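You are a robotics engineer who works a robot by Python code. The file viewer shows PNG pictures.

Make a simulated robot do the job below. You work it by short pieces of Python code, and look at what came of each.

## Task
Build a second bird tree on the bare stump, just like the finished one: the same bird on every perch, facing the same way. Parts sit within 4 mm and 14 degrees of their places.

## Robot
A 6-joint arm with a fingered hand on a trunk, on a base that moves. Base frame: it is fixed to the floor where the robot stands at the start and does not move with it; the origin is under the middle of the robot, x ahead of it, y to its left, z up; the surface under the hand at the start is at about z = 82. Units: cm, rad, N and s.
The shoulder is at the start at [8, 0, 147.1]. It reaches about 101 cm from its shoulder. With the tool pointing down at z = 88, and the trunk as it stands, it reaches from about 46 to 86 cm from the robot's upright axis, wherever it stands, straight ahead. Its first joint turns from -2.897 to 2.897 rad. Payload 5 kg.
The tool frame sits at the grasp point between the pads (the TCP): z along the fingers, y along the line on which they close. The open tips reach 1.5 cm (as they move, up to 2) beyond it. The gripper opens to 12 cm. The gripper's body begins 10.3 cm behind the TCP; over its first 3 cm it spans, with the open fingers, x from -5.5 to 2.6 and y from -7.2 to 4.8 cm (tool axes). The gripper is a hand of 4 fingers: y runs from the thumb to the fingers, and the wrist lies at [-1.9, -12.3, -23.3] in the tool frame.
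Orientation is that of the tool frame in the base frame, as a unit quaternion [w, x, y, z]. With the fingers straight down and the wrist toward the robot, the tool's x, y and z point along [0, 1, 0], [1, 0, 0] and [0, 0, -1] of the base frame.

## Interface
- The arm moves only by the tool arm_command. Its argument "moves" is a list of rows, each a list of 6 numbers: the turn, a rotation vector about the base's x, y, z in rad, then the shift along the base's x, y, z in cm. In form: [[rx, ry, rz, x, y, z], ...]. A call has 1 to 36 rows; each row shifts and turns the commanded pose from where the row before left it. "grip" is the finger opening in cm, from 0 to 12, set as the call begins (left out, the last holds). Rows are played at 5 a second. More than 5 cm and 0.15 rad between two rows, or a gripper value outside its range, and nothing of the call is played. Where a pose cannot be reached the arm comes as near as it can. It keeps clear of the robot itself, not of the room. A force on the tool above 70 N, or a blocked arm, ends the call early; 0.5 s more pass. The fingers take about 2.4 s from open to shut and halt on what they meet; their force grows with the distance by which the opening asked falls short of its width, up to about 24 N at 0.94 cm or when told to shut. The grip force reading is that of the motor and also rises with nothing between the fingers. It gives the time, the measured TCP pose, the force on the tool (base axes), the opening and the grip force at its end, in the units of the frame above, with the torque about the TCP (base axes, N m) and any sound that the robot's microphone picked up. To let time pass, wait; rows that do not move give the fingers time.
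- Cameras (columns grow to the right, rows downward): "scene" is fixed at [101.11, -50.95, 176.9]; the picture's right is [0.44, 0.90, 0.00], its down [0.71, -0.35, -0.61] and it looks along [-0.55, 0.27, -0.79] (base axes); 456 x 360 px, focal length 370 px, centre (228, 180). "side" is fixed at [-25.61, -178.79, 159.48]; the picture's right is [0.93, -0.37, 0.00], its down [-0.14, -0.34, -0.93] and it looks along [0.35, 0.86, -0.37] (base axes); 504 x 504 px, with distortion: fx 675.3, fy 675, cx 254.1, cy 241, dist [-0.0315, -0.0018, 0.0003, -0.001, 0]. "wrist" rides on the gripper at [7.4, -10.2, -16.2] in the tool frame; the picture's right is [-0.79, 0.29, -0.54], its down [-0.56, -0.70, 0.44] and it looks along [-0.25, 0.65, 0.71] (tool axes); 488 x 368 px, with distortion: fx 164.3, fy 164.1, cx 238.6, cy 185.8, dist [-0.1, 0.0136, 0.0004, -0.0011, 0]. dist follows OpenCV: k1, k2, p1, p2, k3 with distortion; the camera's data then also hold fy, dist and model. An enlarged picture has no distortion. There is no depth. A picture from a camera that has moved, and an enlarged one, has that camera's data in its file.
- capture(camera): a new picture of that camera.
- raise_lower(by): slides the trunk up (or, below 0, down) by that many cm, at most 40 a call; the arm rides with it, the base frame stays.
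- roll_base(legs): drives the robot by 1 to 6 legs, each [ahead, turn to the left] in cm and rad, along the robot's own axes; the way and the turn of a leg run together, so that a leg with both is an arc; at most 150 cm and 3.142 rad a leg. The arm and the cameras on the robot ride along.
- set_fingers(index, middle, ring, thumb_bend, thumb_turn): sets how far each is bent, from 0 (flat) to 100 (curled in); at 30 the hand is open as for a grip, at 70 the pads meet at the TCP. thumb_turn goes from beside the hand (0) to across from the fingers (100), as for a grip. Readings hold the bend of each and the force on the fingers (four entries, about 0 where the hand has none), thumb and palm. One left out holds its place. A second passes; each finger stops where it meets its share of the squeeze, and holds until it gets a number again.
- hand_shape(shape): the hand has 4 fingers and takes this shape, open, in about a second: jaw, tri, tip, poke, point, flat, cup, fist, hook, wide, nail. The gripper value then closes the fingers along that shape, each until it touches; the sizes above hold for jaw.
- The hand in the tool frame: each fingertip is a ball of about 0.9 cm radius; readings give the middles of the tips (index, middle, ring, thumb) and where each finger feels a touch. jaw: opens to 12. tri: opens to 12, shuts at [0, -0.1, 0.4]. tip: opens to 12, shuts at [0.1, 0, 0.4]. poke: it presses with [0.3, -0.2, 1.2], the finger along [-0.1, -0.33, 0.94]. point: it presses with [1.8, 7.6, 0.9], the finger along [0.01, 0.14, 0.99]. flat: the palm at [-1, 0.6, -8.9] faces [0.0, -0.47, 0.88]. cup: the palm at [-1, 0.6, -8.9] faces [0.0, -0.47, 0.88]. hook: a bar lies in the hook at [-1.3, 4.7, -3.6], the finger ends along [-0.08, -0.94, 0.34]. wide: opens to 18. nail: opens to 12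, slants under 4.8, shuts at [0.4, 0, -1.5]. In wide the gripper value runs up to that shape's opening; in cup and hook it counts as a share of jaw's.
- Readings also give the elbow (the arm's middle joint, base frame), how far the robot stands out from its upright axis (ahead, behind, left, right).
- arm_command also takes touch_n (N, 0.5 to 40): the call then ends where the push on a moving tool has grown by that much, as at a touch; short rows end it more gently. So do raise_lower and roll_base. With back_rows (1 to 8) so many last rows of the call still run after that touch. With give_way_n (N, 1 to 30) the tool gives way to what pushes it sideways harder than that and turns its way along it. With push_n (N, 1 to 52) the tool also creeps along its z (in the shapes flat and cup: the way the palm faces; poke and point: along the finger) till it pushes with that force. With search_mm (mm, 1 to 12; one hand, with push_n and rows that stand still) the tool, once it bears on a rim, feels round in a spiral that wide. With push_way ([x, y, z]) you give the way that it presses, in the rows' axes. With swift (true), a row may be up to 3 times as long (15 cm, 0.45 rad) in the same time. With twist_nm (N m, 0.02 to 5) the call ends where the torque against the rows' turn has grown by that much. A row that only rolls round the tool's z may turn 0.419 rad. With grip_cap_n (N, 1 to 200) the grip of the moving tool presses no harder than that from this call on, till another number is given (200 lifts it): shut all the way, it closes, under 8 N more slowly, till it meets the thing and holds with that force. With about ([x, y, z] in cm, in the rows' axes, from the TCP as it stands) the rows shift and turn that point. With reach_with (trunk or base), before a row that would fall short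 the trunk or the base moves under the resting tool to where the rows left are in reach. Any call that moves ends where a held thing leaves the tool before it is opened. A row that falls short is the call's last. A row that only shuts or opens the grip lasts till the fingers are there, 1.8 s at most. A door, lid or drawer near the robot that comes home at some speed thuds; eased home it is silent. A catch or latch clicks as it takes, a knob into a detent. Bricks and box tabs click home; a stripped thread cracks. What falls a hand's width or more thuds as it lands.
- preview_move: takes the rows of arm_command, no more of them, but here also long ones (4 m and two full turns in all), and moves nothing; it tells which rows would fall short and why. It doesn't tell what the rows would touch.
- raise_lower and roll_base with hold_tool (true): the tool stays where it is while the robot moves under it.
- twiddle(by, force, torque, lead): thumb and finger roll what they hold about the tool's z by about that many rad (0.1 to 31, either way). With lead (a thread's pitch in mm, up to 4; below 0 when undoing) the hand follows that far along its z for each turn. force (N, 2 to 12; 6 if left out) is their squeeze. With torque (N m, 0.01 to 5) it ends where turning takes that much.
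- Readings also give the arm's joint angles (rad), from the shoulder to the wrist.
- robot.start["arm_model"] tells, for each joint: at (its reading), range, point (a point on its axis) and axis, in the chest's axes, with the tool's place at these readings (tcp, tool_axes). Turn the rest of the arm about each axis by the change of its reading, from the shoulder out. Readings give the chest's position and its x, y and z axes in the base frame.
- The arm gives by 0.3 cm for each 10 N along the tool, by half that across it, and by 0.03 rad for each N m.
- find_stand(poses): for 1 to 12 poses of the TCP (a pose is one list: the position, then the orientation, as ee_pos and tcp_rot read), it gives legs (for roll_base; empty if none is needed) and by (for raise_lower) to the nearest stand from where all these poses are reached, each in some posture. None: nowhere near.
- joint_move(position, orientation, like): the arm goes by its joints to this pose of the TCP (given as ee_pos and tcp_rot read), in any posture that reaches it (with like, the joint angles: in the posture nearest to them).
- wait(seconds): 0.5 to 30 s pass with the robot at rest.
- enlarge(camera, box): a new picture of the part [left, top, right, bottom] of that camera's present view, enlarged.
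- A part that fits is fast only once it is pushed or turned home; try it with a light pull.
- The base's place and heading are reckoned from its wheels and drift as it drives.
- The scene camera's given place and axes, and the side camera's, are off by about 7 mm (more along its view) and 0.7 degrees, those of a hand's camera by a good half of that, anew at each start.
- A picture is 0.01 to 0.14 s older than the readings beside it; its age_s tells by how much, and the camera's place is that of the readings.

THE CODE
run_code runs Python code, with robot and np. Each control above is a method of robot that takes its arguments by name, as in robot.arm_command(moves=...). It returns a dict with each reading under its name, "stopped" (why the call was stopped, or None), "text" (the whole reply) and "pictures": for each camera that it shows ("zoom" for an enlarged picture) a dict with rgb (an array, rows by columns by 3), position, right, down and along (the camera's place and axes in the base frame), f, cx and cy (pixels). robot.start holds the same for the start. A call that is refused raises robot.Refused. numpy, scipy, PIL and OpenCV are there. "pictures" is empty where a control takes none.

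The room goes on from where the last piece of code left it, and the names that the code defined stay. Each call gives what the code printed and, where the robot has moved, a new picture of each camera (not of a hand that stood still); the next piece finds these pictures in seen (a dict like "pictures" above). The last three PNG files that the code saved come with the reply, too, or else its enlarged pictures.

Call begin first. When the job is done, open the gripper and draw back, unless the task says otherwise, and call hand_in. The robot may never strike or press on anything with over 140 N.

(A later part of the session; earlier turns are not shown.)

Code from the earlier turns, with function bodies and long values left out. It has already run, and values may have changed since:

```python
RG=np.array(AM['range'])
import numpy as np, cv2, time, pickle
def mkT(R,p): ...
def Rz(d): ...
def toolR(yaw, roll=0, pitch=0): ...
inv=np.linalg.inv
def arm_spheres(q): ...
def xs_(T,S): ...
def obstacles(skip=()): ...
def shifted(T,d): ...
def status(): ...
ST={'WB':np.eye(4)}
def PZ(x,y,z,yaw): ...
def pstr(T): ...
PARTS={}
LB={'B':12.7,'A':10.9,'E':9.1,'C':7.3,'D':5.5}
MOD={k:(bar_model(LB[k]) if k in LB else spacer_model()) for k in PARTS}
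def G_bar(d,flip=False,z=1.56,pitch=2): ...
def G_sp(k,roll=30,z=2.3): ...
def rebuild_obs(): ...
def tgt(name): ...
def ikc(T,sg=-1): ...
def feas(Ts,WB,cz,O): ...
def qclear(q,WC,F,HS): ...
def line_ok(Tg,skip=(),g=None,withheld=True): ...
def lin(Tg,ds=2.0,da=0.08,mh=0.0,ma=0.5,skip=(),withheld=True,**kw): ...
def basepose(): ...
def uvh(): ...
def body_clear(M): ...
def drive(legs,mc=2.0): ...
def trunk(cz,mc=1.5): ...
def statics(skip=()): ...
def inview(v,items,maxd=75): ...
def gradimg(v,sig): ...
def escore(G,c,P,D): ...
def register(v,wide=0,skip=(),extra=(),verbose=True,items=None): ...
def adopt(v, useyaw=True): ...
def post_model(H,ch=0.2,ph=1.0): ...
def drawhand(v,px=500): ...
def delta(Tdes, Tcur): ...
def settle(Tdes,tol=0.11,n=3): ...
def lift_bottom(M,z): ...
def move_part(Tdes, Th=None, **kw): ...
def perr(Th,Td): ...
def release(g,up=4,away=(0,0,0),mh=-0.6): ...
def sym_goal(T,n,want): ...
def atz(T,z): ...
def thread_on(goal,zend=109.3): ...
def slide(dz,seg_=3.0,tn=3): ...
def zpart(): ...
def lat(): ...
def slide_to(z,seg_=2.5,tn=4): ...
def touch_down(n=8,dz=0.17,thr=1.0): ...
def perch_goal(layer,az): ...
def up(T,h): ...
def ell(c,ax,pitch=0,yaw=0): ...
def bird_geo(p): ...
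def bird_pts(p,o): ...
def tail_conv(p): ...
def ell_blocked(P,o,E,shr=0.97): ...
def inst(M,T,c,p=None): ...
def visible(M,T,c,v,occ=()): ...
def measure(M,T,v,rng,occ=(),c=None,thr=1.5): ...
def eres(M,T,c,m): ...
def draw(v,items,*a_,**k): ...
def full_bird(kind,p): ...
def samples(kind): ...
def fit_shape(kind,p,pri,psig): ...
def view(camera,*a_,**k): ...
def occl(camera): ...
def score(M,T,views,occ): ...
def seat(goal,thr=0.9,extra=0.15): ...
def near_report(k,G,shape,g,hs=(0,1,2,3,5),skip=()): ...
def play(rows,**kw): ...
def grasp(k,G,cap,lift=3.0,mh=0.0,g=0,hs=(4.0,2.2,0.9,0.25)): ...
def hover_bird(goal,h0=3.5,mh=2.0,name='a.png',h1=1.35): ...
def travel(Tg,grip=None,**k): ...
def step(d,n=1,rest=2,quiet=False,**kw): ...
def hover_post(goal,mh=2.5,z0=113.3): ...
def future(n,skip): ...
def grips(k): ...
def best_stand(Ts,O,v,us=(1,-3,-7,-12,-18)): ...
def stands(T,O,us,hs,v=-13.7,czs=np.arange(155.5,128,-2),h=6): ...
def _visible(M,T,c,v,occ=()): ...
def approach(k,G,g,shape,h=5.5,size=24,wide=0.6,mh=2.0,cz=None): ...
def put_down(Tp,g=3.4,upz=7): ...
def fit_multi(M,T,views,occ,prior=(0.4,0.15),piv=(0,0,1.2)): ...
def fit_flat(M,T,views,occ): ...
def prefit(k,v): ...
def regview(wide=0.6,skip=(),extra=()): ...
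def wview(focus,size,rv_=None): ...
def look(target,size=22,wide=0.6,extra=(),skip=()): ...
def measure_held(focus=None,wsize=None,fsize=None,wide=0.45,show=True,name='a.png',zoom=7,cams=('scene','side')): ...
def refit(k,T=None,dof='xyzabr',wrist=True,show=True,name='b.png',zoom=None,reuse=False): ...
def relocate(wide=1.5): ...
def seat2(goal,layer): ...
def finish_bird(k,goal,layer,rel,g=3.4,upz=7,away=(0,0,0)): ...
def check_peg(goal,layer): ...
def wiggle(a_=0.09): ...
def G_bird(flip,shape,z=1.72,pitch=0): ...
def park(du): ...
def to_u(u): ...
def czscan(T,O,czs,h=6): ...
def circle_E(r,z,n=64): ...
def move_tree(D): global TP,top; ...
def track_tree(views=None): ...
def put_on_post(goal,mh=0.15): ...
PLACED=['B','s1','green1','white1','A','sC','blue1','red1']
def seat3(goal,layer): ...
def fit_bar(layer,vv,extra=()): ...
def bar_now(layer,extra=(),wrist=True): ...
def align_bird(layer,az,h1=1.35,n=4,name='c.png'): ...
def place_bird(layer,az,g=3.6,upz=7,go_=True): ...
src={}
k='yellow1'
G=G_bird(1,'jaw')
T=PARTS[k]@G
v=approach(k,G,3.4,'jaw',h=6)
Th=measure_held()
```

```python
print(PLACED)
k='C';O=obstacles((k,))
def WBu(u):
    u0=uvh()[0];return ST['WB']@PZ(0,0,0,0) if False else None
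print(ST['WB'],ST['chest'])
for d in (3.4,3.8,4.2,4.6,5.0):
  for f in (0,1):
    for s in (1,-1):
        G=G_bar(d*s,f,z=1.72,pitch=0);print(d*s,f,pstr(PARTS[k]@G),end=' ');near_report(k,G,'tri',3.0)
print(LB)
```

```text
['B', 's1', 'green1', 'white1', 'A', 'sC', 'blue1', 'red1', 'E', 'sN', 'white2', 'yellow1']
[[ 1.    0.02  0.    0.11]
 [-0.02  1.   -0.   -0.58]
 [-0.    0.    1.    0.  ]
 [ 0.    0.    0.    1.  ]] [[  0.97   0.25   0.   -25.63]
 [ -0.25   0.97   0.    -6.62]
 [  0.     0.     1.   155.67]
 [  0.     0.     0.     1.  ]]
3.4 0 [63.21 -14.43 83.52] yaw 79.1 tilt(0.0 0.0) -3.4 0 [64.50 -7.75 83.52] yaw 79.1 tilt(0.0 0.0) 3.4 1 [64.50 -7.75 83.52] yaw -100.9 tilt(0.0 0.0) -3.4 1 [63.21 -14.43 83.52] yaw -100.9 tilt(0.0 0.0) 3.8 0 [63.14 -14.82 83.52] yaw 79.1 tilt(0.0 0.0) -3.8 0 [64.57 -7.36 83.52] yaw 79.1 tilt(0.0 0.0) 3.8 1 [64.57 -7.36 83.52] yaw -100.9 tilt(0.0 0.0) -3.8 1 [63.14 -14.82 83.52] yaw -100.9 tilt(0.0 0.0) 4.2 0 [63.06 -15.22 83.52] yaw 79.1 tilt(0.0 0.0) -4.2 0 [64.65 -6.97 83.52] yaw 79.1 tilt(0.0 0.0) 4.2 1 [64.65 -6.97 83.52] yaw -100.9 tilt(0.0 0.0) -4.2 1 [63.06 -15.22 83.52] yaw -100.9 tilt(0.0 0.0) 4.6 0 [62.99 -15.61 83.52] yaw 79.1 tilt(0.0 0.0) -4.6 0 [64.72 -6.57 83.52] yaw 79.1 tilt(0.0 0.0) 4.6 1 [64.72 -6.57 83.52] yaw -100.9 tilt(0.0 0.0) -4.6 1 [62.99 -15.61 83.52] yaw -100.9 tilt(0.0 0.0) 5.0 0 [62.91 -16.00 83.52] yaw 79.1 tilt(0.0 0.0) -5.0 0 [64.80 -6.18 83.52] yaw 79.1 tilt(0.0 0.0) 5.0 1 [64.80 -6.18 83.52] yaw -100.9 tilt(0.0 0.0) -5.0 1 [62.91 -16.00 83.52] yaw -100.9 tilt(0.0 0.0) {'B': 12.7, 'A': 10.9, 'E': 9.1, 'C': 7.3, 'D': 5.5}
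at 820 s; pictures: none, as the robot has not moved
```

```python
def fr(d): return {a:round(float(b),2) for a,b in d.items()}
for d in (0,3.0,3.4,3.8,4.2,4.6,-3.0,-3.4,-3.8,-4.2,-4.6):
  for g in (2.8,3.4) if d else (4.2,4.6):
        G=G_bar(d,0,z=1.72,pitch=0);print(d,g,fr(near_report(k,G,'tri',g)))
WB=ST['WB'];ch=ST['chest']
def WBat(u):
    du=u-uvh()[0];W=WB@mkT(ch[:3,:3],[ch[0,3],ch[1,3],0])@PZ(du,0,0,0);return W
for d in (4.2,-4.2,0):
  G=G_bar(d,0,z=1.72,pitch=0)
  for u in (-23.5,-18,-12,-6,0,3):
    out=[]
    for cz in (135,140,144,148,152,155.5):
        m=feas([PARTS[k]@G,up(PARTS[k]@G,6)],WBat(u),cz,O)
        out.append(None if m is None else (cz,round(m['arm'],1),round(m['lim'],2)))
    print(d,u,out)
```

```text
0 4.2 {'A': -0.24, 'C': 0.5, 'blue1': -1.65}
0 4.6 {'A': -0.39, 'C': 0.69, 'blue1': -1.65}
3.0 2.8 {'C': -0.03, 'blue1': 1.09, 'yellow2': -0.31}
3.0 3.4 {'C': 0.24, 'blue1': 1.09, 'yellow2': -0.31}
3.4 2.8 {'C': 0.18, 'blue1': 1.45, 'yellow2': -0.21}
3.4 3.4 {'C': 0.42, 'blue1': 1.45, 'yellow2': -0.21}
3.8 2.8 {'C': 0.44, 'yellow2': -0.0}
3.8 3.4 {'C': 0.66, 'yellow2': -0.0}
4.2 2.8 {'C': 0.52, 'yellow2': -0.2}
4.2 3.4 {'C': 0.77, 'yellow2': -0.22}
4.6 2.8 {'C': 0.31, 'yellow2': -0.59}
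4.6 3.4 {'C': 0.58, 'yellow2': -0.6}
-3.0 2.8 {'A': 0.26, 'C': -0.04, 'blue1': -1.9}
-3.0 3.4 {'A': 0.12, 'C': 0.23, 'blue1': -1.9}
-3.4 2.8 {'A': 0.51, 'C': 0.17, 'blue1': -1.88}
-3.4 3.4 {'A': 0.39, 'C': 0.41, 'blue1': -1.88}
-3.8 2.8 {'A': 0.79, 'C': 0.43, 'blue1': -1.83}
-3.8 3.4 {'A': 0.68, 'C': 0.65, 'blue1': -1.83}
-4.2 2.8 {'A': 1.09, 'C': 0.54, 'blue1': -1.72}
-4.2 3.4 {'A': 0.99, 'C': 0.78, 'blue1': -1.72}
-4.6 2.8 {'A': 1.39, 'C': 0.32, 'blue1': -1.89}
-4.6 3.4 {'A': 1.28, 'C': 0.59, 'blue1': -1.89}
4.2 -23.5 [None, None, None, None, None, None]
4.2 -18 [(135, np.float64(-3.9), np.float64(0.71)), (140, np.float64(-2.7), np.float64(0.33)), None, None, None, None]
4.2 -12 [(135, np.float64(-4.7), np.float64(0.82)), (140, np.float64(-4.0), np.float64(0.92)), (144, np.float64(-3.5), np.float64(0.73)), (148, np.float64(-2.2), np.float64(0.37)), None, None]
4.2 -6 [(135, np.float64(-5.1), np.float64(0.72)), (140, np.float64(-4.5), np.float64(0.86)), (144, np.float64(-4.1), np.float64(0.97)), (148, np.float64(-3.5), np.float64(0.9)), (152, np.float64(-2.6), np.float64(0.64)), None]
4.2 0 [(135, np.float64(-5.1), np.float64(0.65)), (140, np.float64(-4.9), np.float64(0.79)), (144, np.float64(-4.3), np.float64(0.9)), (148, np.float64(-4.1), np.float64(1.02)), (152, np.float64(-3.4), np.float64(0.99)), (155.5, np.float64(-2.5), np.float64(0.78))]
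4.2 3 [(135, np.float64(-5.0), np.float64(0.62)), (140, np.float64(-5.0), np.float64(0.76)), (144, np.float64(-4.5), np.float64(0.88)), (148, np.float64(-4.3), np.float64(0.99)), (152, np.float64(-3.6), np.float64(1.11)), (155.5, np.float64(-2.9), np.float64(0.93))]
-4.2 -23.5 [None, None, None, None, None, None]
-4.2 -18 [(135, np.float64(-4.2), np.float64(0.56)), None, None, None, None, None]
-4.2 -12 [(135, np.float64(-4.5), np.float64(0.84)), (140, np.float64(-4.0), np.float64(0.81)), (144, np.float64(-4.0), np.float64(0.57)), None, None, None]
-4.2 -6 [(135, np.float64(-4.7), np.float64(0.73)), (140, np.float64(-4.1), np.float64(0.86)), (144, np.float64(-3.9), np.float64(0.97)), (148, np.float64(-3.9), np.float64(0.77)), (152, np.float64(-3.9), np.float64(0.43)), None]
-4.2 0 [(135, np.float64(-4.4), np.float64(0.65)), (140, np.float64(-4.3), np.float64(0.78)), (144, np.float64(-3.9), np.float64(0.89)), (148, np.float64(-3.9), np.float64(1.01)), (152, np.float64(-3.9), np.float64(0.87)), (155.5, np.float64(-3.9), np.float64(0.63))]
-4.2 3 [(135, np.float64(-4.3), np.float64(0.62)), (140, np.float64(-4.2), np.float64(0.75)), (144, np.float64(-3.9), np.float64(0.86)), (148, np.float64(-3.9), np.float64(0.97)), (152, np.float64(-3.9), np.float64(1.0)), (155.5, np.float64(-3.9), np.float64(0.8))]
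0 -23.5 [None, None, None, None, None, None]
0 -18 [(135, np.float64(-1.8), np.float64(0.65)), None, None, None, None, None]
0 -12 [(135, np.float64(-2.9), np.float64(0.83)), (140, np.float64(-1.9), np.float64(0.88)), (144, np.float64(-1.8), np.float64(0.67)), None, None, None]
0 -6 [(135, np.float64(-3.5), np.float64(0.72)), (140, np.float64(-2.7), np.float64(0.86)), (144, np.float64(-1.9), np.float64(0.97)), (148, np.float64(-1.8), np.float64(0.85)), (152, np.float64(-1.8), np.float64(0.57)), None]
0 0 [(135, np.float64(-3.9), np.float64(0.65)), (140, np.float64(-3.2), np.float64(0.79)), (144, np.float64(-2.5), np.float64(0.9)), (148, np.float64(-1.9), np.float64(1.01)), (152, np.float64(-1.8), np.float64(0.94)), (155.5, np.float64(-1.8), np.float64(0.72))]
0 3 [(135, np.float64(-4.0), np.float64(0.62)), (140, np.float64(-3.4), np.float64(0.76)), (144, np.float64(-2.8), np.float64(0.87)), (148, np.float64(-2.1), np.float64(0.98)), (152, np.float64(-1.8), np.float64(1.06)), (155.5, np.float64(-1.8), np.float64(0.88))]
at 820 s; pictures: none, as the robot has not moved
```

```python
print(RG)
def WBuv(u,v,h=-15): 
    return mkT(Rz(-15),[0,0,0])@PZ(u,v,0,h+15)
print(WBuv(*uvh()),WBat(uvh()[0]))
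import time;t0=time.time()
k='C';O=obstacles((k,))
for f,d in ((0,4.2),(0,3.8),(1,-4.2),(1,-3.8),(1,0),(1,4.2)):
  G=G_bar(d,f,z=1.72,pitch=0);print(f,d,pstr(PARTS[k]@G),fr(near_report(k,G,'tri',3.0)))
  for v in (-13.5,-25,-35,0,10):
    out=[]
    for u in (-15,-10,-5,0,4):
        best=None
        for cz in (130,135,140,144,148,150,152,154,155.5):
            m=feas([PARTS[k]@G,up(PARTS[k]@G,6)],WBuv(u,v),cz,O)
            if m is not None and m['lim']>0.08 and (best is None or m['arm']>best[1]): best=(cz,round(float(m['arm']),1),round(float(m['lim']),2))
        out.append(best)
    print('  v',v,out)
print(time.time()-t0)
```

```text
[[-2.86  2.86]
 [-1.15  2.16]
 [ 0.    0.  ]
 [ 0.03  2.57]
 [-2.86  2.86]
 [-2.01  2.01]
 [-3.    3.  ]]
[[  0.96   0.27   0.   -25.71]
 [ -0.27   0.96   0.    -6.83]
 [  0.     0.     1.     0.  ]
 [  0.     0.     0.     1.  ]] [[  0.96   0.27   0.   -25.62]
 [ -0.27   0.96   0.    -6.78]
 [  0.     0.     1.     0.  ]
 [  0.     0.     0.     1.  ]]
0 4.2 [63.06 -15.22 83.52] yaw 79.1 tilt(0.0 0.0) {'C': 0.6, 'yellow2': -0.2}
  v -13.5 [(144, -2.6, 0.37), (150, -2.1, 0.4), (155.5, -1.2, 0.31), (155.5, -2.5, 0.78), (155.5, -2.9, 0.97)]
  v -25 [(135, -4.5, 0.67), (144, -3.4, 0.57), (150, -2.6, 0.53), (155.5, -1.6, 0.42), (155.5, -2.4, 0.73)]
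  v -35 [(130, -4.0, 0.41), (135, -4.0, 0.67), (144, -2.9, 0.51), (150, -1.9, 0.41), (152, -1.9, 0.57)]
  v 0 [(144, -2.1, 0.56), (152, -1.0, 0.3), (155.5, -1.1, 0.53), (155.5, -1.7, 0.87), (155.5, -1.9, 1.04)]
  v 10 [(144, -1.2, 0.42), (150, -0.8, 0.44), (155.5, -0.3, 0.36), (155.5, -0.9, 0.79), (155.5, -1.1, 0.98)]
0 3.8 [63.14 -14.82 83.52] yaw 79.1 tilt(0.0 0.0) {'C': 0.51, 'yellow2': -0.0}
  v -13.5 [(144, -2.3, 0.36), (150, -1.9, 0.39), (155.5, -1.0, 0.29), (155.5, -2.4, 0.77), (155.5, -2.8, 0.96)]
  v -25 [(135, -4.3, 0.66), (144, -3.3, 0.55), (150, -2.5, 0.52), (155.5, -1.5, 0.39), (155.5, -2.4, 0.72)]
  v -35 [(130, -3.9, 0.37), (135, -4.1, 0.65), (144, -2.9, 0.49), (150, -1.8, 0.37), (152, -2.0, 0.55)]
  v 0 [(144, -1.8, 0.56), (152, -0.8, 0.31), (155.5, -0.9, 0.53), (155.5, -1.5, 0.87), (155.5, -1.6, 1.04)]
  v 10 [(144, -1.1, 0.43), (150, -0.8, 0.46), (155.5, -0.2, 0.39), (155.5, -0.8, 0.8), (155.5, -1.0, 0.99)]
1 -4.2 [63.06 -15.22 83.52] yaw -100.9 tilt(0.0 0.0) {'A': 1.45, 'C': 0.62, 'blue1': 0.41, 'yellow2': 0.87}
  v -13.5 [None, None, None, None, None]
  v -25 [None, None, None, None, None]
  v -35 [None, None, None, None, None]
  v 0 [None, None, None, None, None]
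  v 10 [None, None, None, None, None]
1 -3.8 [63.14 -14.82 83.52] yaw -100.9 tilt(0.0 0.0) {'A': 1.25, 'C': 0.5, 'blue1': 0.18, 'yellow2': 1.26}
  v -13.5 [None, None, None, None, None]
  v -25 [None, None, None, None, None]
  v -35 [None, None, None, None, None]
  v 0 [None, None, None, None, None]
  v 10 [None, None, None, None, None]
1 0 [63.85 -11.09 83.52] yaw -100.9 tilt(0.0 0.0) {'A': -0.48, 'C': -0.09, 'blue1': -0.59}
  v -13.5 [None, None, None, None, None]
  v -25 [None, None, None, None, None]
  v -35 [None, None, None, None, None]
  v 0 [None, None, None, None, None]
  v 10 [None, None, None, None, None]
1 4.2 [64.65 -6.97 83.52] yaw -100.9 tilt(0.0 0.0) {'A': 0.17, 'C': 0.6, 'blue1': 0.39}
  v -13.5 [None, None, None, None, None]
  v -25 [None, None, None, None, None]
  v -35 [None, None, None, None, None]
  v 0 [None, None, None, None, None]
  v 10 [None, None, None, None, None]
2.809544801712036
at 820 s; pictures: none, as the robot has not moved
```

```python
def arm_lim(T,WB,cz,skip=()):
    WC=WB@mkT(np.eye(3),[0,0,cz]);q=ikc(inv(WC)@T);A=xs_(WC,arm_spheres(q));O=obstacles(skip)
    D=np.linalg.norm(A[:,None,:3]-O[None,:,:3],axis=2)-A[:,None,3]-O[None,:,3];i,j=np.unravel_index(D.argmin(),D.shape)
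    return D.min(),i,len(A),A[i],O[j]
G=G_bar(3.8,0,z=1.72,pitch=0);T=PARTS['C']@G
print(type(O),getattr(O,'shape',None))
for u,v,cz in((-5,-13.5,155.5),(-15,-13.5,144),(-5,10,155.5)):
    print(arm_lim(T,WBuv(u,v),cz,('C',)))
WC=WBuv(-5,-13.5)@mkT(np.eye(3),[0,0,155.5]);print(xs_(WC,arm_spheres(ikc(inv(WC)@T))))
print(MOD['C'].keys())
for p in (-15,-10,10,15):
  G=G_bar(3.8,0,z=1.72,pitch=p);T=PARTS[k]@G;print(p,pstr(T),(T@[-1.9,-12.3,-23.3,1])[:3],fr(near_report(k,G,'tri',3.0)))
  for v in (-13.5,-25,-35):
    out=[]
    for u in (-15,-10,-5,0,4):
        best=None
        for cz in (135,140,144,148,150,152,154,155.5):
            m=feas([T,up(T,6)],WBuv(u,v),cz,O)
            if m is not None and m['lim']>0.08 and (best is None or m['arm']>best[1]): best=(cz,round(float(m['arm']),1),round(float(m['lim']),2))
        out.append(best)
    print('  v',v,out)
```

```text
<class 'numpy.ndarray'> (1442, 4)
(np.float64(2.325284091315263), np.int64(31), 40, array([ 46.64, -14.36, 107.94,   4.7 ]), array([ 43.68, -15.67, 100.93,   0.7 ]))
(np.float64(1.3064089068704734), np.int64(30), 41, array([ 44.42, -14.08, 107.4 ,   4.7 ]), array([ 43.68, -15.67, 100.93,   0.7 ]))
(np.float64(0.1763594275880409), np.int64(30), 41, array([ 43.47, -10.69, 108.98,   4.7 ]), array([ 46.02,  -5.71, 108.82,   0.72]))
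[[ -0.61 -13.81 155.51   5.5 ]
 [  0.9  -13.83 152.75   5.5 ]
 [  2.4  -13.84 149.98   5.5 ]
 [  3.91 -13.86 147.22   5.5 ]
 [  5.41 -13.88 144.46   5.5 ]
 [  6.92 -13.9  141.7    5.5 ]
 [  8.43 -13.91 138.93   5.5 ]
 [  9.93 -13.93 136.17   5.5 ]
 [ 11.44 -13.95 133.41   5.5 ]
 [ 12.94 -13.97 130.65   5.5 ]
 [ 14.45 -13.98 127.88   5.5 ]
 [ 15.95 -14.   125.12   5.5 ]
 [ 17.46 -14.02 122.36   5.5 ]
 [ 18.96 -14.04 119.6    5.5 ]
 [ 18.98 -12.04 119.6    5.5 ]
 [ 18.94 -16.04 119.6    5.5 ]
 [ 18.96 -14.04 119.6    5.  ]
 [ 20.85 -14.06 118.27   5.  ]
 [ 22.74 -14.08 116.95   5.  ]
 [ 24.64 -14.1  115.62   5.  ]
 [ 26.53 -14.13 114.3    5.  ]
 [ 28.42 -14.15 112.98   5.  ]
 [ 28.42 -14.15 112.98   4.7 ]
 [ 30.44 -14.17 112.42   4.7 ]
 [ 32.47 -14.2  111.86   4.7 ]
 [ 34.49 -14.22 111.3    4.7 ]
 [ 36.52 -14.24 110.74   4.7 ]
 [ 38.54 -14.27 110.18   4.7 ]
 [ 40.57 -14.29 109.62   4.7 ]
 [ 42.59 -14.31 109.06   4.7 ]
 [ 44.62 -14.34 108.5    4.7 ]
 [ 46.64 -14.36 107.94   4.7 ]
 [ 48.67 -14.38 107.38   4.7 ]
 [ 50.69 -14.41 106.82   4.7 ]
 [ 50.62 -12.43 106.49   4.2 ]
 [ 50.76 -16.38 107.15   4.2 ]
 [ 50.69 -14.41 106.82   4.2 ]
 [ 52.07 -14.67 104.96   4.2 ]
 [ 53.45 -14.94 103.09   4.2 ]
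 [ 54.83 -15.2  101.23   4.2 ]]
dict_keys(['P', 'D', 'conv', 'sph', 'E'])
-15 [63.14 -14.82 83.52] yaw 79.1 tilt(-14.6 2.8) [ 57.03 -15.58 109.21] {'C': 0.37, 'yellow2': -0.99}
  v -13.5 [(135, -1.7, 0.64), (144, -0.2, 0.62), (152, 1.9, 0.48), (155.5, 1.8, 0.64), (155.5, 0.8, 0.88)]
  v -25 [None, (140, -0.2, 0.5), (148, 1.7, 0.4), (154, 2.4, 0.29), (155.5, 2.3, 0.6)]
  v -35 [None, None, (140, 0.6, 0.48), (144, 0.6, 0.67), (150, 2.2, 0.55)]
-10 [63.14 -14.82 83.52] yaw 79.1 tilt(-9.8 1.9) [ 54.86 -15.17 108.6 ] {'C': 0.41, 'yellow2': -0.72}
  v -13.5 [(140, -0.9, 0.47), (148, 0.4, 0.4), (154, 1.5, 0.35), (155.5, 0.3, 0.71), (155.5, -0.4, 0.93)]
  v -25 [(135, -1.2, 0.35), (140, -1.8, 0.64), (148, -0.2, 0.55), (154, 1.1, 0.46), (155.5, 0.7, 0.66)]
  v -35 [None, (135, -0.9, 0.38), (140, -1.0, 0.61), (148, 0.7, 0.45), (152, 1.4, 0.44)]
10 [63.14 -14.82 83.52] yaw 79.1 tilt(9.8 -1.9) [ 46.91 -13.64 104.33] {'E': 1.38, 'C': 0.51, 'sN': 0.94, 'blue1': 1.33, 'yellow2': 0.23}
  v -13.5 [(144, -4.9, 0.52), (150, -4.4, 0.48), (155.5, -3.7, 0.31), (155.5, -4.5, 0.76), (155.5, -4.8, 0.94)]
  v -25 [(140, -5.2, 0.44), (135, -4.8, 0.98), (135, -4.8, 0.9), (155.5, -4.0, 0.36), (155.5, -4.6, 0.69)]
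  v -35 [None, (135, -5.1, 0.75), (135, -4.5, 0.92), (150, -4.5, 0.39), (140, -4.4, 0.9)]
15 [63.14 -14.82 83.52] yaw 79.1 tilt(14.6 -2.8) [ 45.19 -13.31 102.84] {'post': 0.68, 'E': -0.37, 'C': 0.44, 'sN': -0.21, 'sC': 0.79, 'blue1': 1.19, 'yellow1': 1.39, 'yellow2': 0.3}
  v -13.5 [(135, -4.6, 1.02), (148, -4.6, 0.66), (140, -4.7, 1.02), (140, -4.7, 0.87), (140, -4.7, 0.76)]
  v -25 [(140, -4.9, 0.47), (135, -4.8, 1.07), (135, -4.7, 0.99), (152, -4.8, 0.71), (140, -4.7, 0.91)]
  v -35 [None, (140, -4.8, 0.41), (135, -4.7, 0.99), (135, -4.7, 0.91), (148, -4.6, 0.81)]
at 820 s; pictures: none, as the robot has not moved
```

```python
G=G_bar(3.8,0,z=1.72,pitch=0);T=PARTS['C']@G
print(pstr(up(T,6)))
for h in (0,1,2,4,6):
    m=feas([up(T,h)],WBuv(-5,-13.5),155.5,O);print(h,m['arm'],arm_lim(up(T,h),WBuv(-5,-13.5),155.5,('C',)))
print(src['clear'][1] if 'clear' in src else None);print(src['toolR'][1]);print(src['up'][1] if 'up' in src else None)
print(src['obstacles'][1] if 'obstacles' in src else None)
```

```text
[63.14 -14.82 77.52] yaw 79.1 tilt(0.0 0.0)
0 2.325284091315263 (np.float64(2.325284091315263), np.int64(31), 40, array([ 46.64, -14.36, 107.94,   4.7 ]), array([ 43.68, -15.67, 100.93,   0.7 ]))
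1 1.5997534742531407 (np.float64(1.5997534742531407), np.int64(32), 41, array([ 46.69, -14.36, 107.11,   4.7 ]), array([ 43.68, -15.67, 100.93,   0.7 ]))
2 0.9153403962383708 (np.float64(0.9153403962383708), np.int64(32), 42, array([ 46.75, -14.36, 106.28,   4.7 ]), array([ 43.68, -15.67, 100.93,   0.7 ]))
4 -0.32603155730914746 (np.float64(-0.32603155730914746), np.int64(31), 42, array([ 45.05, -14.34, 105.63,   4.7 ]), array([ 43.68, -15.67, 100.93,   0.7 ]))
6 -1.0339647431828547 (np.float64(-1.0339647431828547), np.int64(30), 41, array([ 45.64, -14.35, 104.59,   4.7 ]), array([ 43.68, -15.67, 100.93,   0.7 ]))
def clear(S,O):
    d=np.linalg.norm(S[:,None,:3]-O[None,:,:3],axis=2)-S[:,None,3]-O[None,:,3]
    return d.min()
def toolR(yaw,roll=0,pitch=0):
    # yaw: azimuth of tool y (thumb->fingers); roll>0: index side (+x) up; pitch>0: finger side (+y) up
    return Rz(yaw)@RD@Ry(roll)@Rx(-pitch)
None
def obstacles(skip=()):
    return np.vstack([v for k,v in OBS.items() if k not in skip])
at 820 s; pictures: none, as the robot has not moved
```

```python
print(pstr(shifted(T,[0,0,6])))
def Gb(d,f,z,roll,pitch): return mkT(Rz(180*f),[0,0,0])@mkT(toolR(-90,roll,pitch),[-d,0,z])
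for shape in ('tri','jaw','tip'):
 for d in (3.5,3.8,4.1):
  for roll,pitch in ((0,0),(-5,0),(-8,0),(0,4),(-5,4)):
    G=Gb(d,0,1.72,roll,pitch);m=feas([PARTS[k]@G,shifted(PARTS[k]@G,[0,0,6])],WBuv(-5,-13.5),155,O)
    print(shape,d,roll,pitch,fr(near_report(k,G,shape,3.0)),None if m is None else (round(m['arm'],1),round(m['lim'],2)))
```

```text
[63.14 -14.82 89.52] yaw 79.1 tilt(0.0 0.0)
tri 3.5 0 0 {'C': 0.32, 'yellow2': -0.16} (np.float64(2.3), np.float64(0.89))
tri 3.5 -5 0 {'C': 0.34, 'blue1': 0.45, 'yellow2': -0.01} (np.float64(1.2), np.float64(0.87))
tri 3.5 -8 0 {'C': 0.35, 'blue1': -0.18, 'yellow2': 0.12} (np.float64(0.2), np.float64(0.85))
tri 3.5 0 4 {'C': 0.38, 'blue1': 1.29, 'yellow2': 0.13} (np.float64(1.1), np.float64(0.92))
tri 3.5 -5 4 {'C': 0.37, 'blue1': 0.16, 'yellow2': 0.29} (np.float64(0.5), np.float64(0.91))
tri 3.8 0 0 {'C': 0.51, 'yellow2': -0.0} (np.float64(2.2), np.float64(0.89))
tri 3.8 -5 0 {'C': 0.54, 'blue1': 0.72, 'yellow2': 0.07} (np.float64(1.5), np.float64(0.87))
tri 3.8 -8 0 {'C': 0.55, 'blue1': 0.08, 'yellow2': 0.16} (np.float64(0.4), np.float64(0.85))
tri 3.8 0 4 {'C': 0.57, 'yellow2': 0.18} (np.float64(1.0), np.float64(0.93))
tri 3.8 -5 4 {'C': 0.57, 'blue1': 0.45, 'yellow2': 0.36} (np.float64(0.7), np.float64(0.91))
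tri 4.1 0 0 {'C': 0.64, 'yellow2': -0.1} (np.float64(2.2), np.float64(0.89))
tri 4.1 -5 0 {'C': 0.63, 'blue1': 1.0, 'yellow2': 0.05} (np.float64(1.7), np.float64(0.87))
tri 4.1 -8 0 {'C': 0.63, 'blue1': 0.34, 'yellow2': 0.12} (np.float64(0.7), np.float64(0.86))
tri 4.1 0 4 {'C': 0.59, 'yellow2': -0.12} (np.float64(0.9), np.float64(0.93))
tri 4.1 -5 4 {'C': 0.59, 'blue1': 0.75, 'yellow2': 0.08} (np.float64(0.9), np.float64(0.91))
jaw 3.5 0 0 {'C': 0.21, 'yellow2': -1.19} (np.float64(2.3), np.float64(0.89))
jaw 3.5 -5 0 {'C': 0.29, 'blue1': 0.45, 'yellow2': -1.12} (np.float64(1.2), np.float64(0.87))
jaw 3.5 -8 0 {'C': 0.35, 'blue1': -0.18, 'yellow2': -1.05} (np.float64(0.2), np.float64(0.85))
jaw 3.5 0 4 {'C': 0.28, 'blue1': 1.29, 'yellow2': -0.93} (np.float64(1.1), np.float64(0.92))
jaw 3.5 -5 4 {'C': 0.38, 'blue1': 0.16, 'yellow2': -0.93} (np.float64(0.5), np.float64(0.91))
jaw 3.8 0 0 {'C': 0.2, 'yellow2': -1.05} (np.float64(2.2), np.float64(0.89))
jaw 3.8 -5 0 {'C': 0.28, 'blue1': 0.72, 'yellow2': -1.08} (np.float64(1.5), np.float64(0.87))
jaw 3.8 -8 0 {'C': 0.34, 'blue1': 0.08, 'yellow2': -1.02} (np.float64(0.4), np.float64(0.85))
jaw 3.8 0 4 {'C': 0.26, 'yellow2': -0.82} (np.float64(1.0), np.float64(0.93))
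jaw 3.8 -5 4 {'C': 0.36, 'blue1': 0.45, 'yellow2': -0.76} (np.float64(0.7), np.float64(0.91))
jaw 4.1 0 0 {'C': 0.23, 'yellow2': -0.83} (np.float64(2.2), np.float64(0.89))
jaw 4.1 -5 0 {'C': 0.3, 'blue1': 1.0, 'yellow2': -0.94} (np.float64(1.7), np.float64(0.87))
jaw 4.1 -8 0 {'C': 0.37, 'blue1': 0.34, 'yellow2': -0.94} (np.float64(0.7), np.float64(0.86))
jaw 4.1 0 4 {'C': 0.29, 'yellow2': -0.65} (np.float64(0.9), np.float64(0.93))
jaw 4.1 -5 4 {'C': 0.39, 'blue1': 0.75, 'yellow2': -0.66} (np.float64(0.9), np.float64(0.91))
tip 3.5 0 0 {'C': 0.65, 'yellow2': -0.16} (np.float64(2.3), np.float64(0.89))
tip 3.5 -5 0 {'C': 0.65, 'blue1': 0.45, 'yellow2': -0.01} (np.float64(1.2), np.float64(0.87))
tip 3.5 -8 0 {'C': 0.65, 'blue1': -0.18, 'yellow2': 0.12} (np.float64(0.2), np.float64(0.85))
tip 3.5 0 4 {'C': 0.59, 'blue1': 1.29, 'yellow2': 0.13} (np.float64(1.1), np.float64(0.92))
tip 3.5 -5 4 {'C': 0.59, 'blue1': 0.16, 'yellow2': 0.29} (np.float64(0.5), np.float64(0.91))
tip 3.8 0 0 {'C': 0.64, 'yellow2': -0.0} (np.float64(2.2), np.float64(0.89))
tip 3.8 -5 0 {'C': 0.64, 'blue1': 0.72, 'yellow2': 0.07} (np.float64(1.5), np.float64(0.87))
tip 3.8 -8 0 {'C': 0.64, 'blue1': 0.08, 'yellow2': 0.16} (np.float64(0.4), np.float64(0.85))
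tip 3.8 0 4 {'C': 0.59, 'yellow2': 0.27} (np.float64(1.0), np.float64(0.93))
tip 3.8 -5 4 {'C': 0.6, 'blue1': 0.45, 'yellow2': 0.36} (np.float64(0.7), np.float64(0.91))
tip 4.1 0 0 {'C': 0.65, 'yellow2': 0.12} (np.float64(2.2), np.float64(0.89))
tip 4.1 -5 0 {'C': 0.65, 'blue1': 1.0, 'yellow2': 0.19} (np.float64(1.7), np.float64(0.87))
tip 4.1 -8 0 {'C': 0.65, 'blue1': 0.34, 'yellow2': 0.25} (np.float64(0.7), np.float64(0.86))
tip 4.1 0 4 {'C': 0.59, 'yellow2': 0.4} (np.float64(0.9), np.float64(0.93))
tip 4.1 -5 4 {'C': 0.59, 'blue1': 0.75, 'yellow2': 0.47} (np.float64(0.9), np.float64(0.91))
at 820 s; pictures: none, as the robot has not moved
```

```python
k='yellow2';O=obstacles((k,))
def scan(T,O,us=(-20,-15,-10,-5,0,3),v=-13.3,h=6,czs=(130,135,140,144,148,150,152,154,155.5)):
    out=[]
    for u in us:
        best=None
        for cz in czs:
            m=feas([T,shifted(T,[0,0,h])],WBuv(u,v),cz,O)
            if m is None or m['self']<1: continue
            sc=min(m['arm'],4)+min(m['lim'],0.3)*10+cz*1e-3
            if best is None or sc>best[0]: best=(sc,(u,cz,round(float(m['arm']),1),round(float(m['lim']),2)))
        out.append(None if best is None else best[1])
    return out
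for f in (0,1):
  for sh in ('tri','jaw'):
    G=G_bird(f,sh);print(f,sh,pstr(PARTS[k]@G),fr(near_report(k,G,sh,3.2)),scan(PARTS[k]@G,O))
# final placements
sv=dict(PARTS)
for f in (0,1):
    G=G_bird(f,'tri')
    for key in ((3,0),(3,180),(4,90),(4,-90),'top'):
        T=tgt(key)@G;print(f,key,pstr(T),scan(T,O))
```

```text
0 tri [68.58 -19.43 83.54] yaw 149.1 tilt(0.0 0.0) {'yellow2': 0.41} [None, None, None, (-5, 140, 7.9, 0.42), (0, 148, 7.9, 0.48), (3, 152, 7.9, 0.5)]
0 jaw [68.47 -19.36 83.54] yaw 149.1 tilt(0.0 0.0) {'yellow2': 0.42} [None, None, None, (-5, 140, 7.9, 0.44), (0, 148, 7.9, 0.5), (3, 152, 7.9, 0.51)]
1 tri [68.58 -19.43 83.54] yaw -30.9 tilt(0.0 0.0) {'yellow2': 0.05} [None, None, None, None, None, None]
1 jaw [68.69 -19.49 83.54] yaw -30.9 tilt(0.0 0.0) {'C': -0.03, 'yellow2': 0.41} [None, None, None, None, None, None]
0 (3, 0) [53.09 -7.51 103.63] yaw -14.3 tilt(0.0 0.0) [(-20, 150, 9.4, 0.05), None, None, None, None, None]
0 (3, 180) [38.94 -3.90 103.63] yaw 165.7 tilt(0.0 0.0) [(-20, 155.5, 9.4, 0.13), (-15, 155.5, 9.4, 0.08), (-10, 155.5, 9.4, 0.05), None, None, None]
0 (4, 90) [47.38 -0.38 108.65] yaw 75.7 tilt(0.0 0.0) [(-20, 155.5, 12.9, 0.39), (-15, 155.5, 12.9, 0.32), (-10, 155.5, 12.9, 0.26), (-5, 155.5, 12.9, 0.2), (0, 155.5, 12.9, 0.15), (3, 155.5, 12.9, 0.12)]
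0 (4, -90) [44.66 -11.04 108.65] yaw -104.3 tilt(0.0 0.0) [None, None, None, None, None, None]
0 top [46.02 -5.71 112.27] yaw -104.3 tilt(0.0 0.0) [None, None, None, None, None, None]
1 (3, 0) [53.09 -7.51 103.63] yaw 165.7 tilt(0.0 0.0) [(-20, 155.5, 11.2, 0.39), (-15, 155.5, 11.2, 0.27), (-10, 155.5, 11.2, 0.19), (-5, 155.5, 11.2, 0.13), (0, 155.5, 11.2, 0.08), (3, 155.5, 11.2, 0.06)]
1 (3, 180) [38.94 -3.90 103.63] yaw -14.3 tilt(0.0 0.0) [None, None, None, None, None, None]
1 (4, 90) [47.38 -0.38 108.65] yaw -104.3 tilt(0.0 0.0) [None, None, None, None, None, None]
1 (4, -90) [44.66 -11.04 108.65] yaw 75.7 tilt(0.0 0.0) [(-20, 155.5, 14.1, 0.37), (-15, 155.5, 14.1, 0.31), (-10, 155.5, 14.1, 0.26), (-5, 155.5, 14.1, 0.22), (0, 152, 14.1, 0.06), None]
1 top [46.02 -5.71 112.27] yaw 75.7 tilt(0.0 0.0) [(-20, 155.5, 15.9, 0.29), (-15, 155.5, 15.9, 0.22), (-10, 155.5, 15.9, 0.15), (-5, 155.5, 15.9, 0.1), (0, 155.5, 15.9, 0.05), None]
at 820 s; pictures: none, as the robot has not moved
```

```python
picks={'C':(G_bar(4.0,0,z=1.72,pitch=0),'tri',3.4),'sM':(G_sp(3,0,2.5),'tri',4.5),'green2':(G_bird(1,'jaw'),'jaw',3.4),'blue2':(G_bird(0,'tri'),'tri',3.4),'D':(G_bar(0,1,z=1.72,pitch=0),'tri',4.4),'red2':(G_bird(1,'jaw'),'jaw',3.4)}
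for k_,(G_,sh,g) in picks.items(): print(k_,pstr(PARTS[k_]@G_),fr(near_report(k_,G_,sh,g)),scan(PARTS[k_]@G_,obstacles((k_,)),us=(-10,-5,0,3)))
Y0=PARTS['yellow2'].copy();Gy=G_bird(0,'tri')
for x,y in((40,-32),(42,-28),(38,-36),(42,-42),(54,-27),(36,-42)):
  for yaw in (75,105):
    PARTS['yellow2']=PZ(x,y,81.82,yaw);rebuild_obs()
    rep={k_:near_report(k_,G_,sh,g).get('yellow2') for k_,(G_,sh,g) in picks.items()}
    print(x,y,yaw,{a:round(b,1) for a,b in rep.items() if b is not None},fr(near_report('yellow2',Gy,'tri',3.4)),scan(PARTS['yellow2']@Gy,obstacles(('yellow2',)),us=(-20,-10,-5,0)))
PARTS['yellow2']=Y0;rebuild_obs()
```

```text
C [63.10 -15.02 83.52] yaw 79.1 tilt(0.0 0.0) {'C': 0.79, 'yellow2': -0.02} [(-10, 155.5, 3.0, 0.47), (-5, 155.5, 2.3, 0.87), (0, 155.5, 1.8, 1.06), (3, 155.5, 1.6, 1.04)]
sM [65.85 -33.43 84.78] yaw -2.1 tilt(0.0 0.0) {'D': 1.26, 'sM': 0.75} [(-10, 130, 1.6, 0.33), (-5, 144, 7.3, 0.41), (0, 152, 8.9, 0.39), (3, 155.5, 9.3, 0.43)]
green2 [75.42 -11.75 83.54] yaw 161.2 tilt(0.0 0.0) {'green2': 0.51} [None, None, (0, 130, 2.8, 0.39), (3, 140, 7.7, 0.44)]
blue2 [49.05 -36.37 83.54] yaw -69.5 tilt(0.0 0.0) {'blue2': 0.51} [None, None, (0, 154, 6.7, 0.05), None]
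D [68.03 -27.53 83.52] yaw 156.6 tilt(0.0 0.0) {'D': 0.59, 'sM': -0.54, 'yellow2': 0.86} [None, (-5, 130, 2.6, 0.33), (0, 140, 2.9, 0.38), (3, 148, 3.1, 0.34)]
red2 [34.90 -58.70 83.54] yaw 137.9 tilt(0.0 0.0) {'red2': 0.51} [(-10, 140, 10.1, 0.2), (-5, 148, 10.1, 0.28), (0, 152, 10.1, 0.28), (3, 154, 10.1, 0.27)]
40 -32 75 {} {'yellow2': 0.51} [(-20, 155.5, 10.2, 1.05), (-10, 155.5, 10.2, 0.93), (-5, 135, 1.7, 0.32), None]
40 -32 105 {} {'yellow2': 0.51} [(-20, 155.5, 10.2, 0.85), (-10, 155.5, 10.2, 0.79), (-5, 155.5, 10.2, 0.75), (0, 135, 1.7, 0.18)]
42 -28 75 {} {'yellow2': 0.51} [(-20, 155.5, 10.0, 1.04), (-10, 155.5, 10.0, 0.93), (-5, 135, 1.7, 0.32), None]
42 -28 105 {} {'yellow2': 0.51} [(-20, 155.5, 10.2, 0.86), (-10, 155.5, 10.2, 0.84), (-5, 155.5, 10.2, 0.81), (0, 135, 1.7, 0.23)]
38 -36 75 {} {'yellow2': 0.51} [(-20, 155.5, 10.2, 1.04), (-10, 155.5, 10.2, 0.94), (-5, 140, 6.7, 0.43), None]
38 -36 105 {} {'yellow2': 0.51} [(-20, 155.5, 10.2, 0.81), (-10, 155.5, 10.2, 0.74), (-5, 155.5, 10.2, 0.69), (0, 140, 6.7, 0.26)]
42 -42 75 {'blue2': np.float64(0.8)} {'yellow2': 0.51} [(-20, 155.5, 10.2, 0.66), (-10, 155.5, 10.2, 1.0), (-5, 155.5, 10.2, 0.96), (0, 155.5, 10.2, 0.89)]
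42 -42 105 {'blue2': np.float64(1.5)} {'yellow2': 0.51} [(-20, 152, 10.2, 0.47), (-10, 155.5, 10.2, 0.78), (-5, 155.5, 10.2, 0.71), (0, 155.5, 10.2, 0.65)]
54 -27 75 {} {'yellow1': -0.99, 'yellow2': 0.51} [(-20, 152, 4.8, 0.49), (-10, 155.5, 4.8, 0.99), (-5, 155.5, 4.8, 1.06), (0, 155.5, 4.8, 0.96)]
54 -27 105 {} {'yellow2': 0.51} [(-20, 148, 9.8, 0.47), (-10, 155.5, 9.8, 0.83), (-5, 155.5, 9.8, 0.93), (0, 155.5, 9.8, 0.89)]
36 -42 75 {} {'yellow2': 0.51} [(-20, 155.5, 10.2, 0.96), (-10, 155.5, 10.2, 0.94), (-5, 155.5, 10.2, 0.89), (0, 130, -3.2, 0.14)]
36 -42 105 {} {'yellow2': 0.51} [(-20, 155.5, 10.2, 0.64), (-10, 155.5, 10.2, 0.69), (-5, 155.5, 10.2, 0.63), (0, 155.5, 10.2, 0.57)]
at 820 s; pictures: none, as the robot has not moved
```

```python
to_u(1)
k='yellow2';G=G_bird(0,'tri')
czscan(PARTS[k]@G,obstacles((k,)),[140,144,148,150,152])
v=approach(k,G,3.2,'tri',h=6,cz=149)
prefit(k,v);status()
```

```text
plan ends: arm 13.6 28.3 hand 3.5 22.4 self 10.9 11.1
  path nodes 2 rows 13 min clear [15.51  4.66]
  drove: clear 13.1 stopped None uvh [  0.9  -13.24 -15.2 ]
  reg [ 0.01 -0.4   0.14] [ 0.05 -0.   -0.08] 2391/4170 tcp shift [ 0.   -0.4   0.13]
  uvh [  1.01 -13.55 -15.27]
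[(140, (4.5, 0.42, 1.01, 11.7)), (144, (6.3, 0.51, 0.86, 11.7)), (148, (7.9, 0.6, 0.64, 11.8)), (150, (7.9, 0.42, 0.45, 12.0)), (152, None)]
  plan ends: arm 22.2 12.6 hand 13.1 8.4 self 11.2 14.9
  path nodes 2 rows 24 min clear [12.62  8.37]
  reg [0.04 0.05 0.05] [-0.07  0.12 -0.09] 1780/2333 tcp shift [0.01 0.01 0.02]
  true-cmd [0.07 0.13 0.11] [-0.12  0.21 -0.16]
  descent clearance (arm, hand, self, joint) [ 7.91  2.74 14.97  0.52] to part 0.57
  fit [68.57 -19.47 81.82] yaw 149.3 tilt(0.0 0.0) moved [-0.   -0.04  0.  ] [0.   0.   0.18] ['wr 184/225', 'sc 93/173', 'si 239/305']
  wrist score 0.58
t 840.7 p [ 68.7  -19.29  89.66] cmd [ 68.64 -19.41  89.57] F [0.1, 0.4, -0.6] open 3.22 gf 0.1 ff [0.0, 0.1, 0.1, 0.0, 0.0, 0.0] q [-0.01  0.63  0.    0.89  0.63 -1.36 -1.37] chestz 149.0
at 841 s; pictures: scene, wrist, side, b.png
```

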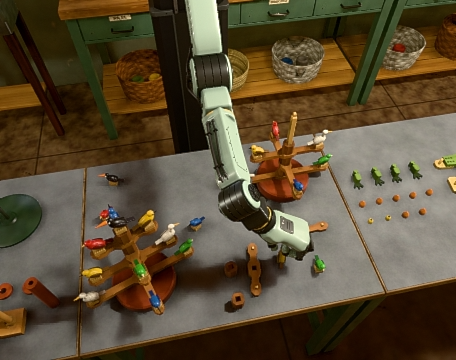

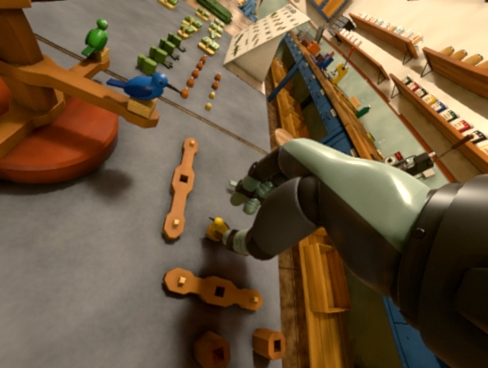

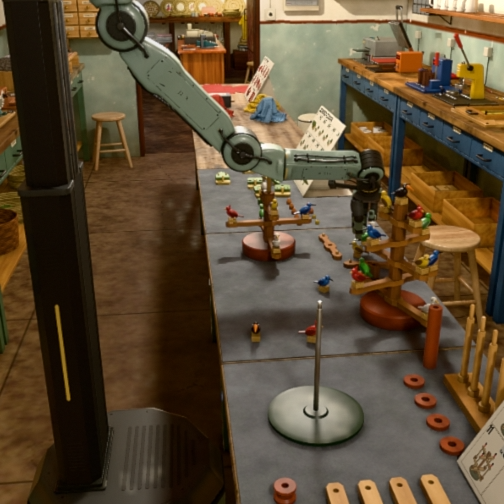

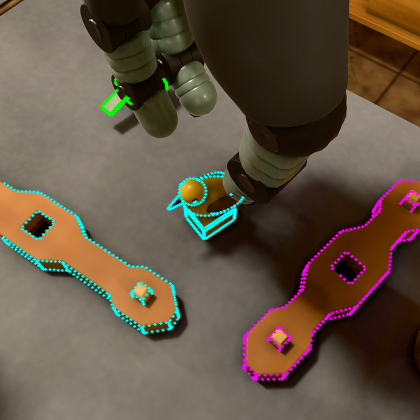

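```python
grasp(k,G,8,lift=6)
trunk(155.5);status()
Th=measure_held();print(pstr(Th),pstr(inv(ST['G'])))
```

```text
at grip [ 0.02 -0.08 -0.01] [0.0, 0.0, 0.1, 0.0, 0.1, 0.0]
  closed 1.64 8.2 [3.9, 3.6, 0.0, 0.1, 7.3, 0.0] [[0.94, 1.01, 0.67], [-0.93, 1.02, 0.48], None, [0.08, -1.12, 0.35]]
  lifted 1.63 [3.5, 3.5, 0.1, 0.0, 7.0, 0.0]
t 851.8 p [ 68.63 -19.55  96.13] cmd [ 68.63 -19.55  96.13] F [1.0, -0.4, -0.8] open 1.63 gf 8.0 ff [3.5, 3.4, 0.1, 0.0, 6.9, 0.0] q [-0.01  0.63  0.    0.89  0.63 -1.37 -1.38] chestz 155.4
  reg [ 0.04  0.1  -0.  ] [ 0.13  0.07 -0.06] 2014/2680 tcp shift [ 0.02  0.12 -0.  ]
  scores [0.53 0.45 0.44 0.4  0.37] 7
  fit [68.52 -19.50 94.34] yaw 150.6 tilt(-0.2 1.9) moved [-0.01 -0.02 -0.  ] [-0.34  0.2  -0.08] ['wr 132/167', 'sc 29/79', 'si 156/234']
[68.52 -19.50 94.34] yaw 150.6 tilt(-0.2 1.9) [0.07 -0.13 1.79] yaw -1.2 tilt(1.5 1.7)
at 852 s; pictures: scene, wrist, side, a.png
```

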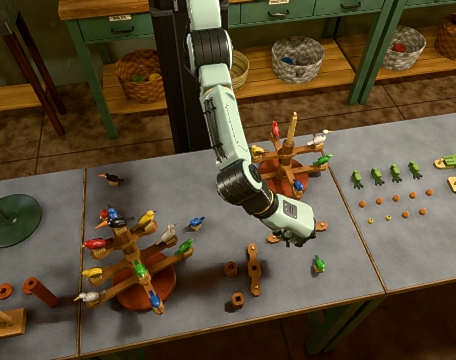

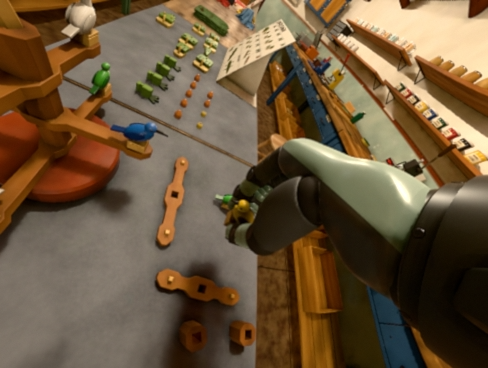

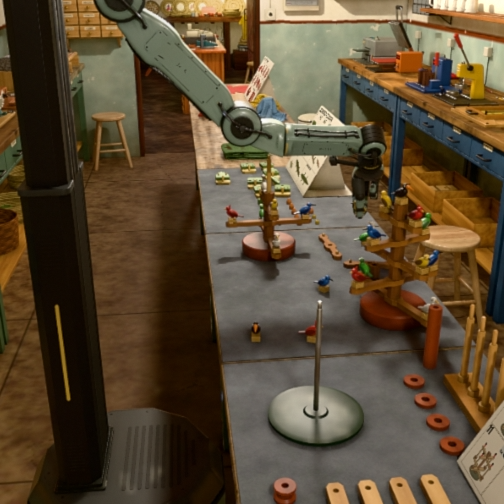

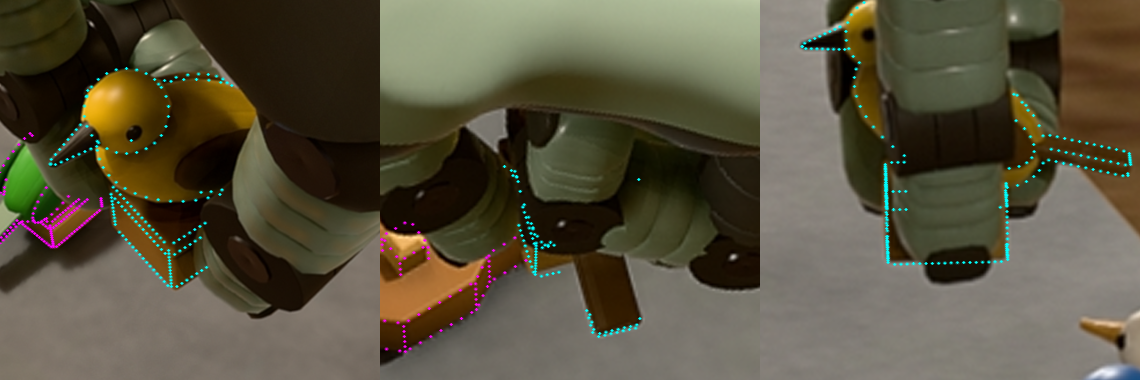

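```python
Tp=PZ(37.5,-42.5,81.82,105)
czscan(Tp@ST['G'],obstacles((k,)),[150,155.5])
put_down(Tp);status();print(pstr(PARTS[k]))
```

```text
[(150, (9.9, 0.45, 1.58, 2.8)), (155.5, (9.9, 0.58, 1.39, 2.8))]
  plan ends: arm 12.5 14.9 hand 10.8 2.9 self 15.0 5.9
  path nodes 5 rows 47 min clear [11.04  2.92]
  reg [-0.14  0.05  0.01] [ 0.1   0.07 -0.1 ] 1120/1690 tcp shift [-0.17  0.06 -0.01]
  scores [0.57 0.57 0.57 0.56 0.56] 7
  fit [37.44 -42.45 84.85] yaw 105.7 tilt(-0.4 0.0) moved [-0. -0.  0.] [ 0.02 -0.    0.02] ['wr 135/164', 'sc 6/15', 'si 111/157']
  part-goal [-0.06  0.05  3.03] rot [-0.02 -0.4   0.68]
  clearance [11.83  6.63  5.93  0.67]
  z 82.28 F [-0.12, 0.2, -0.17] ff [2.8, 3.9, 0.0, 6.5]
  z 82.09 F [-0.14, -0.09, -0.13] ff [3.0, 3.7, 0.1, 6.5]
  z 81.92 F [0.13, -0.4, -0.15] ff [3.0, 3.8, 0.0, 6.6]
  z 82.05 F [-0.04, -0.33, 0.83] ff [3.3, 3.4, 0.0, 7.7]
  released: opening 3.47 ff [0.0, 0.0, 0.0, 0.0, 2.2, 0.0]
  reg [ 0.13  0.1  -0.07] [ 0.06 -0.01 -0.  ] 1620/2375 tcp shift [ 0.14  0.12 -0.07]
  flat fit [37.52 -42.43 81.82] yaw 107.2 tilt(0.0 0.0) moved [0.02 0.07] 2.2 score 0.53
  part-goal [0.02 0.07 0.  ] rot [0.   0.   2.23]
t 873.2 p [ 37.51 -42.51  90.5 ] cmd [ 37.52 -42.58  90.57] F [-0.7, -0.5, 0.1] open 3.41 gf 0.1 ff [0.0, 0.0, 0.0, 0.2, 0.1, 0.0] q [ 0.74  0.01  0.    1.64  0.64 -1.44 -1.24] chestz 155.4
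[37.52 -42.43 81.82] yaw 107.2 tilt(0.0 0.0)
at 873 s; pictures: scene, wrist, side, c.png
```

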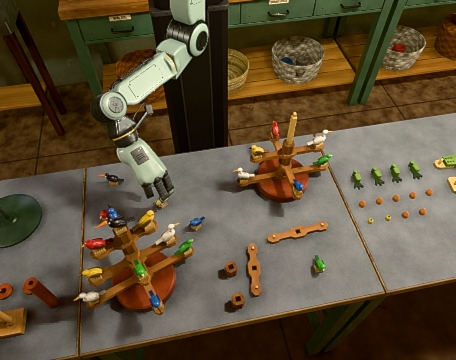

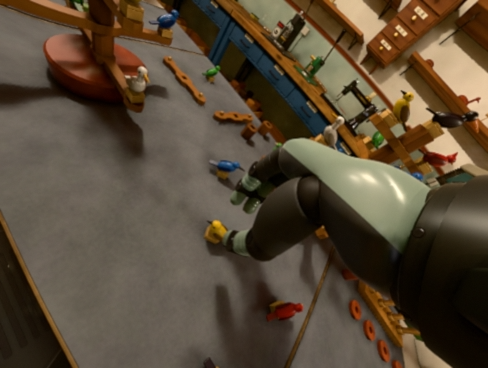

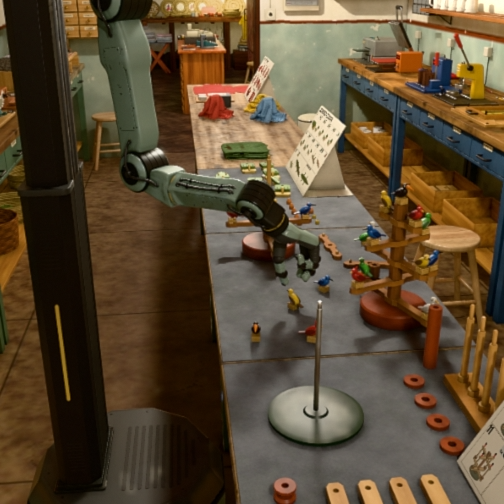

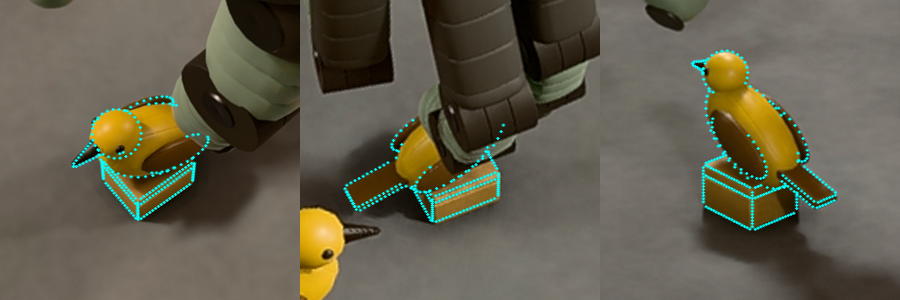

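```python
k='C';O=obstacles((k,));G=G_bar(4.0,0,z=1.72,pitch=0)
print(fr(near_report(k,G,'tri',3.4)))
print(scan(PARTS[k]@G,O,us=(-14,-12,-11,-10,-8)))
for ang in (0,180):
    gl=tgt('B3')@PZ(0,0,0,ang);T=gl@G;print(pstr(T),scan(T,O,us=(-20,-14,-12,-11,-10,-8),h=13.5))
    sv=PARTS[k].copy();PARTS[k]=gl;rebuild_obs();print(fr(near_report(k,G,'tri',4.0)));PARTS[k]=sv;rebuild_obs()
```

```text
{'C': 0.79}
[(-14, 150, 2.5, 0.53), (-12, 154, 3.1, 0.35), (-11, 155.5, 3.3, 0.27), (-10, 155.5, 3.0, 0.47), (-8, 155.5, 2.6, 0.67)]
[42.14 -4.72 102.23] yaw -14.3 tilt(0.0 0.0) [None, None, None, None, None, None]
{'post': 0.7, 'C': 1.02}
[49.89 -6.70 102.23] yaw 165.7 tilt(0.0 0.0) [(-20, 155.5, 8.6, 0.18), (-14, 155.5, 8.6, 0.08), (-12, 155.5, 8.6, 0.05), (-11, 155.5, 8.6, 0.04), None, None]
{'post': 0.7, 'C': 1.02}
at 873 s; pictures: none, as the robot has not moved
```

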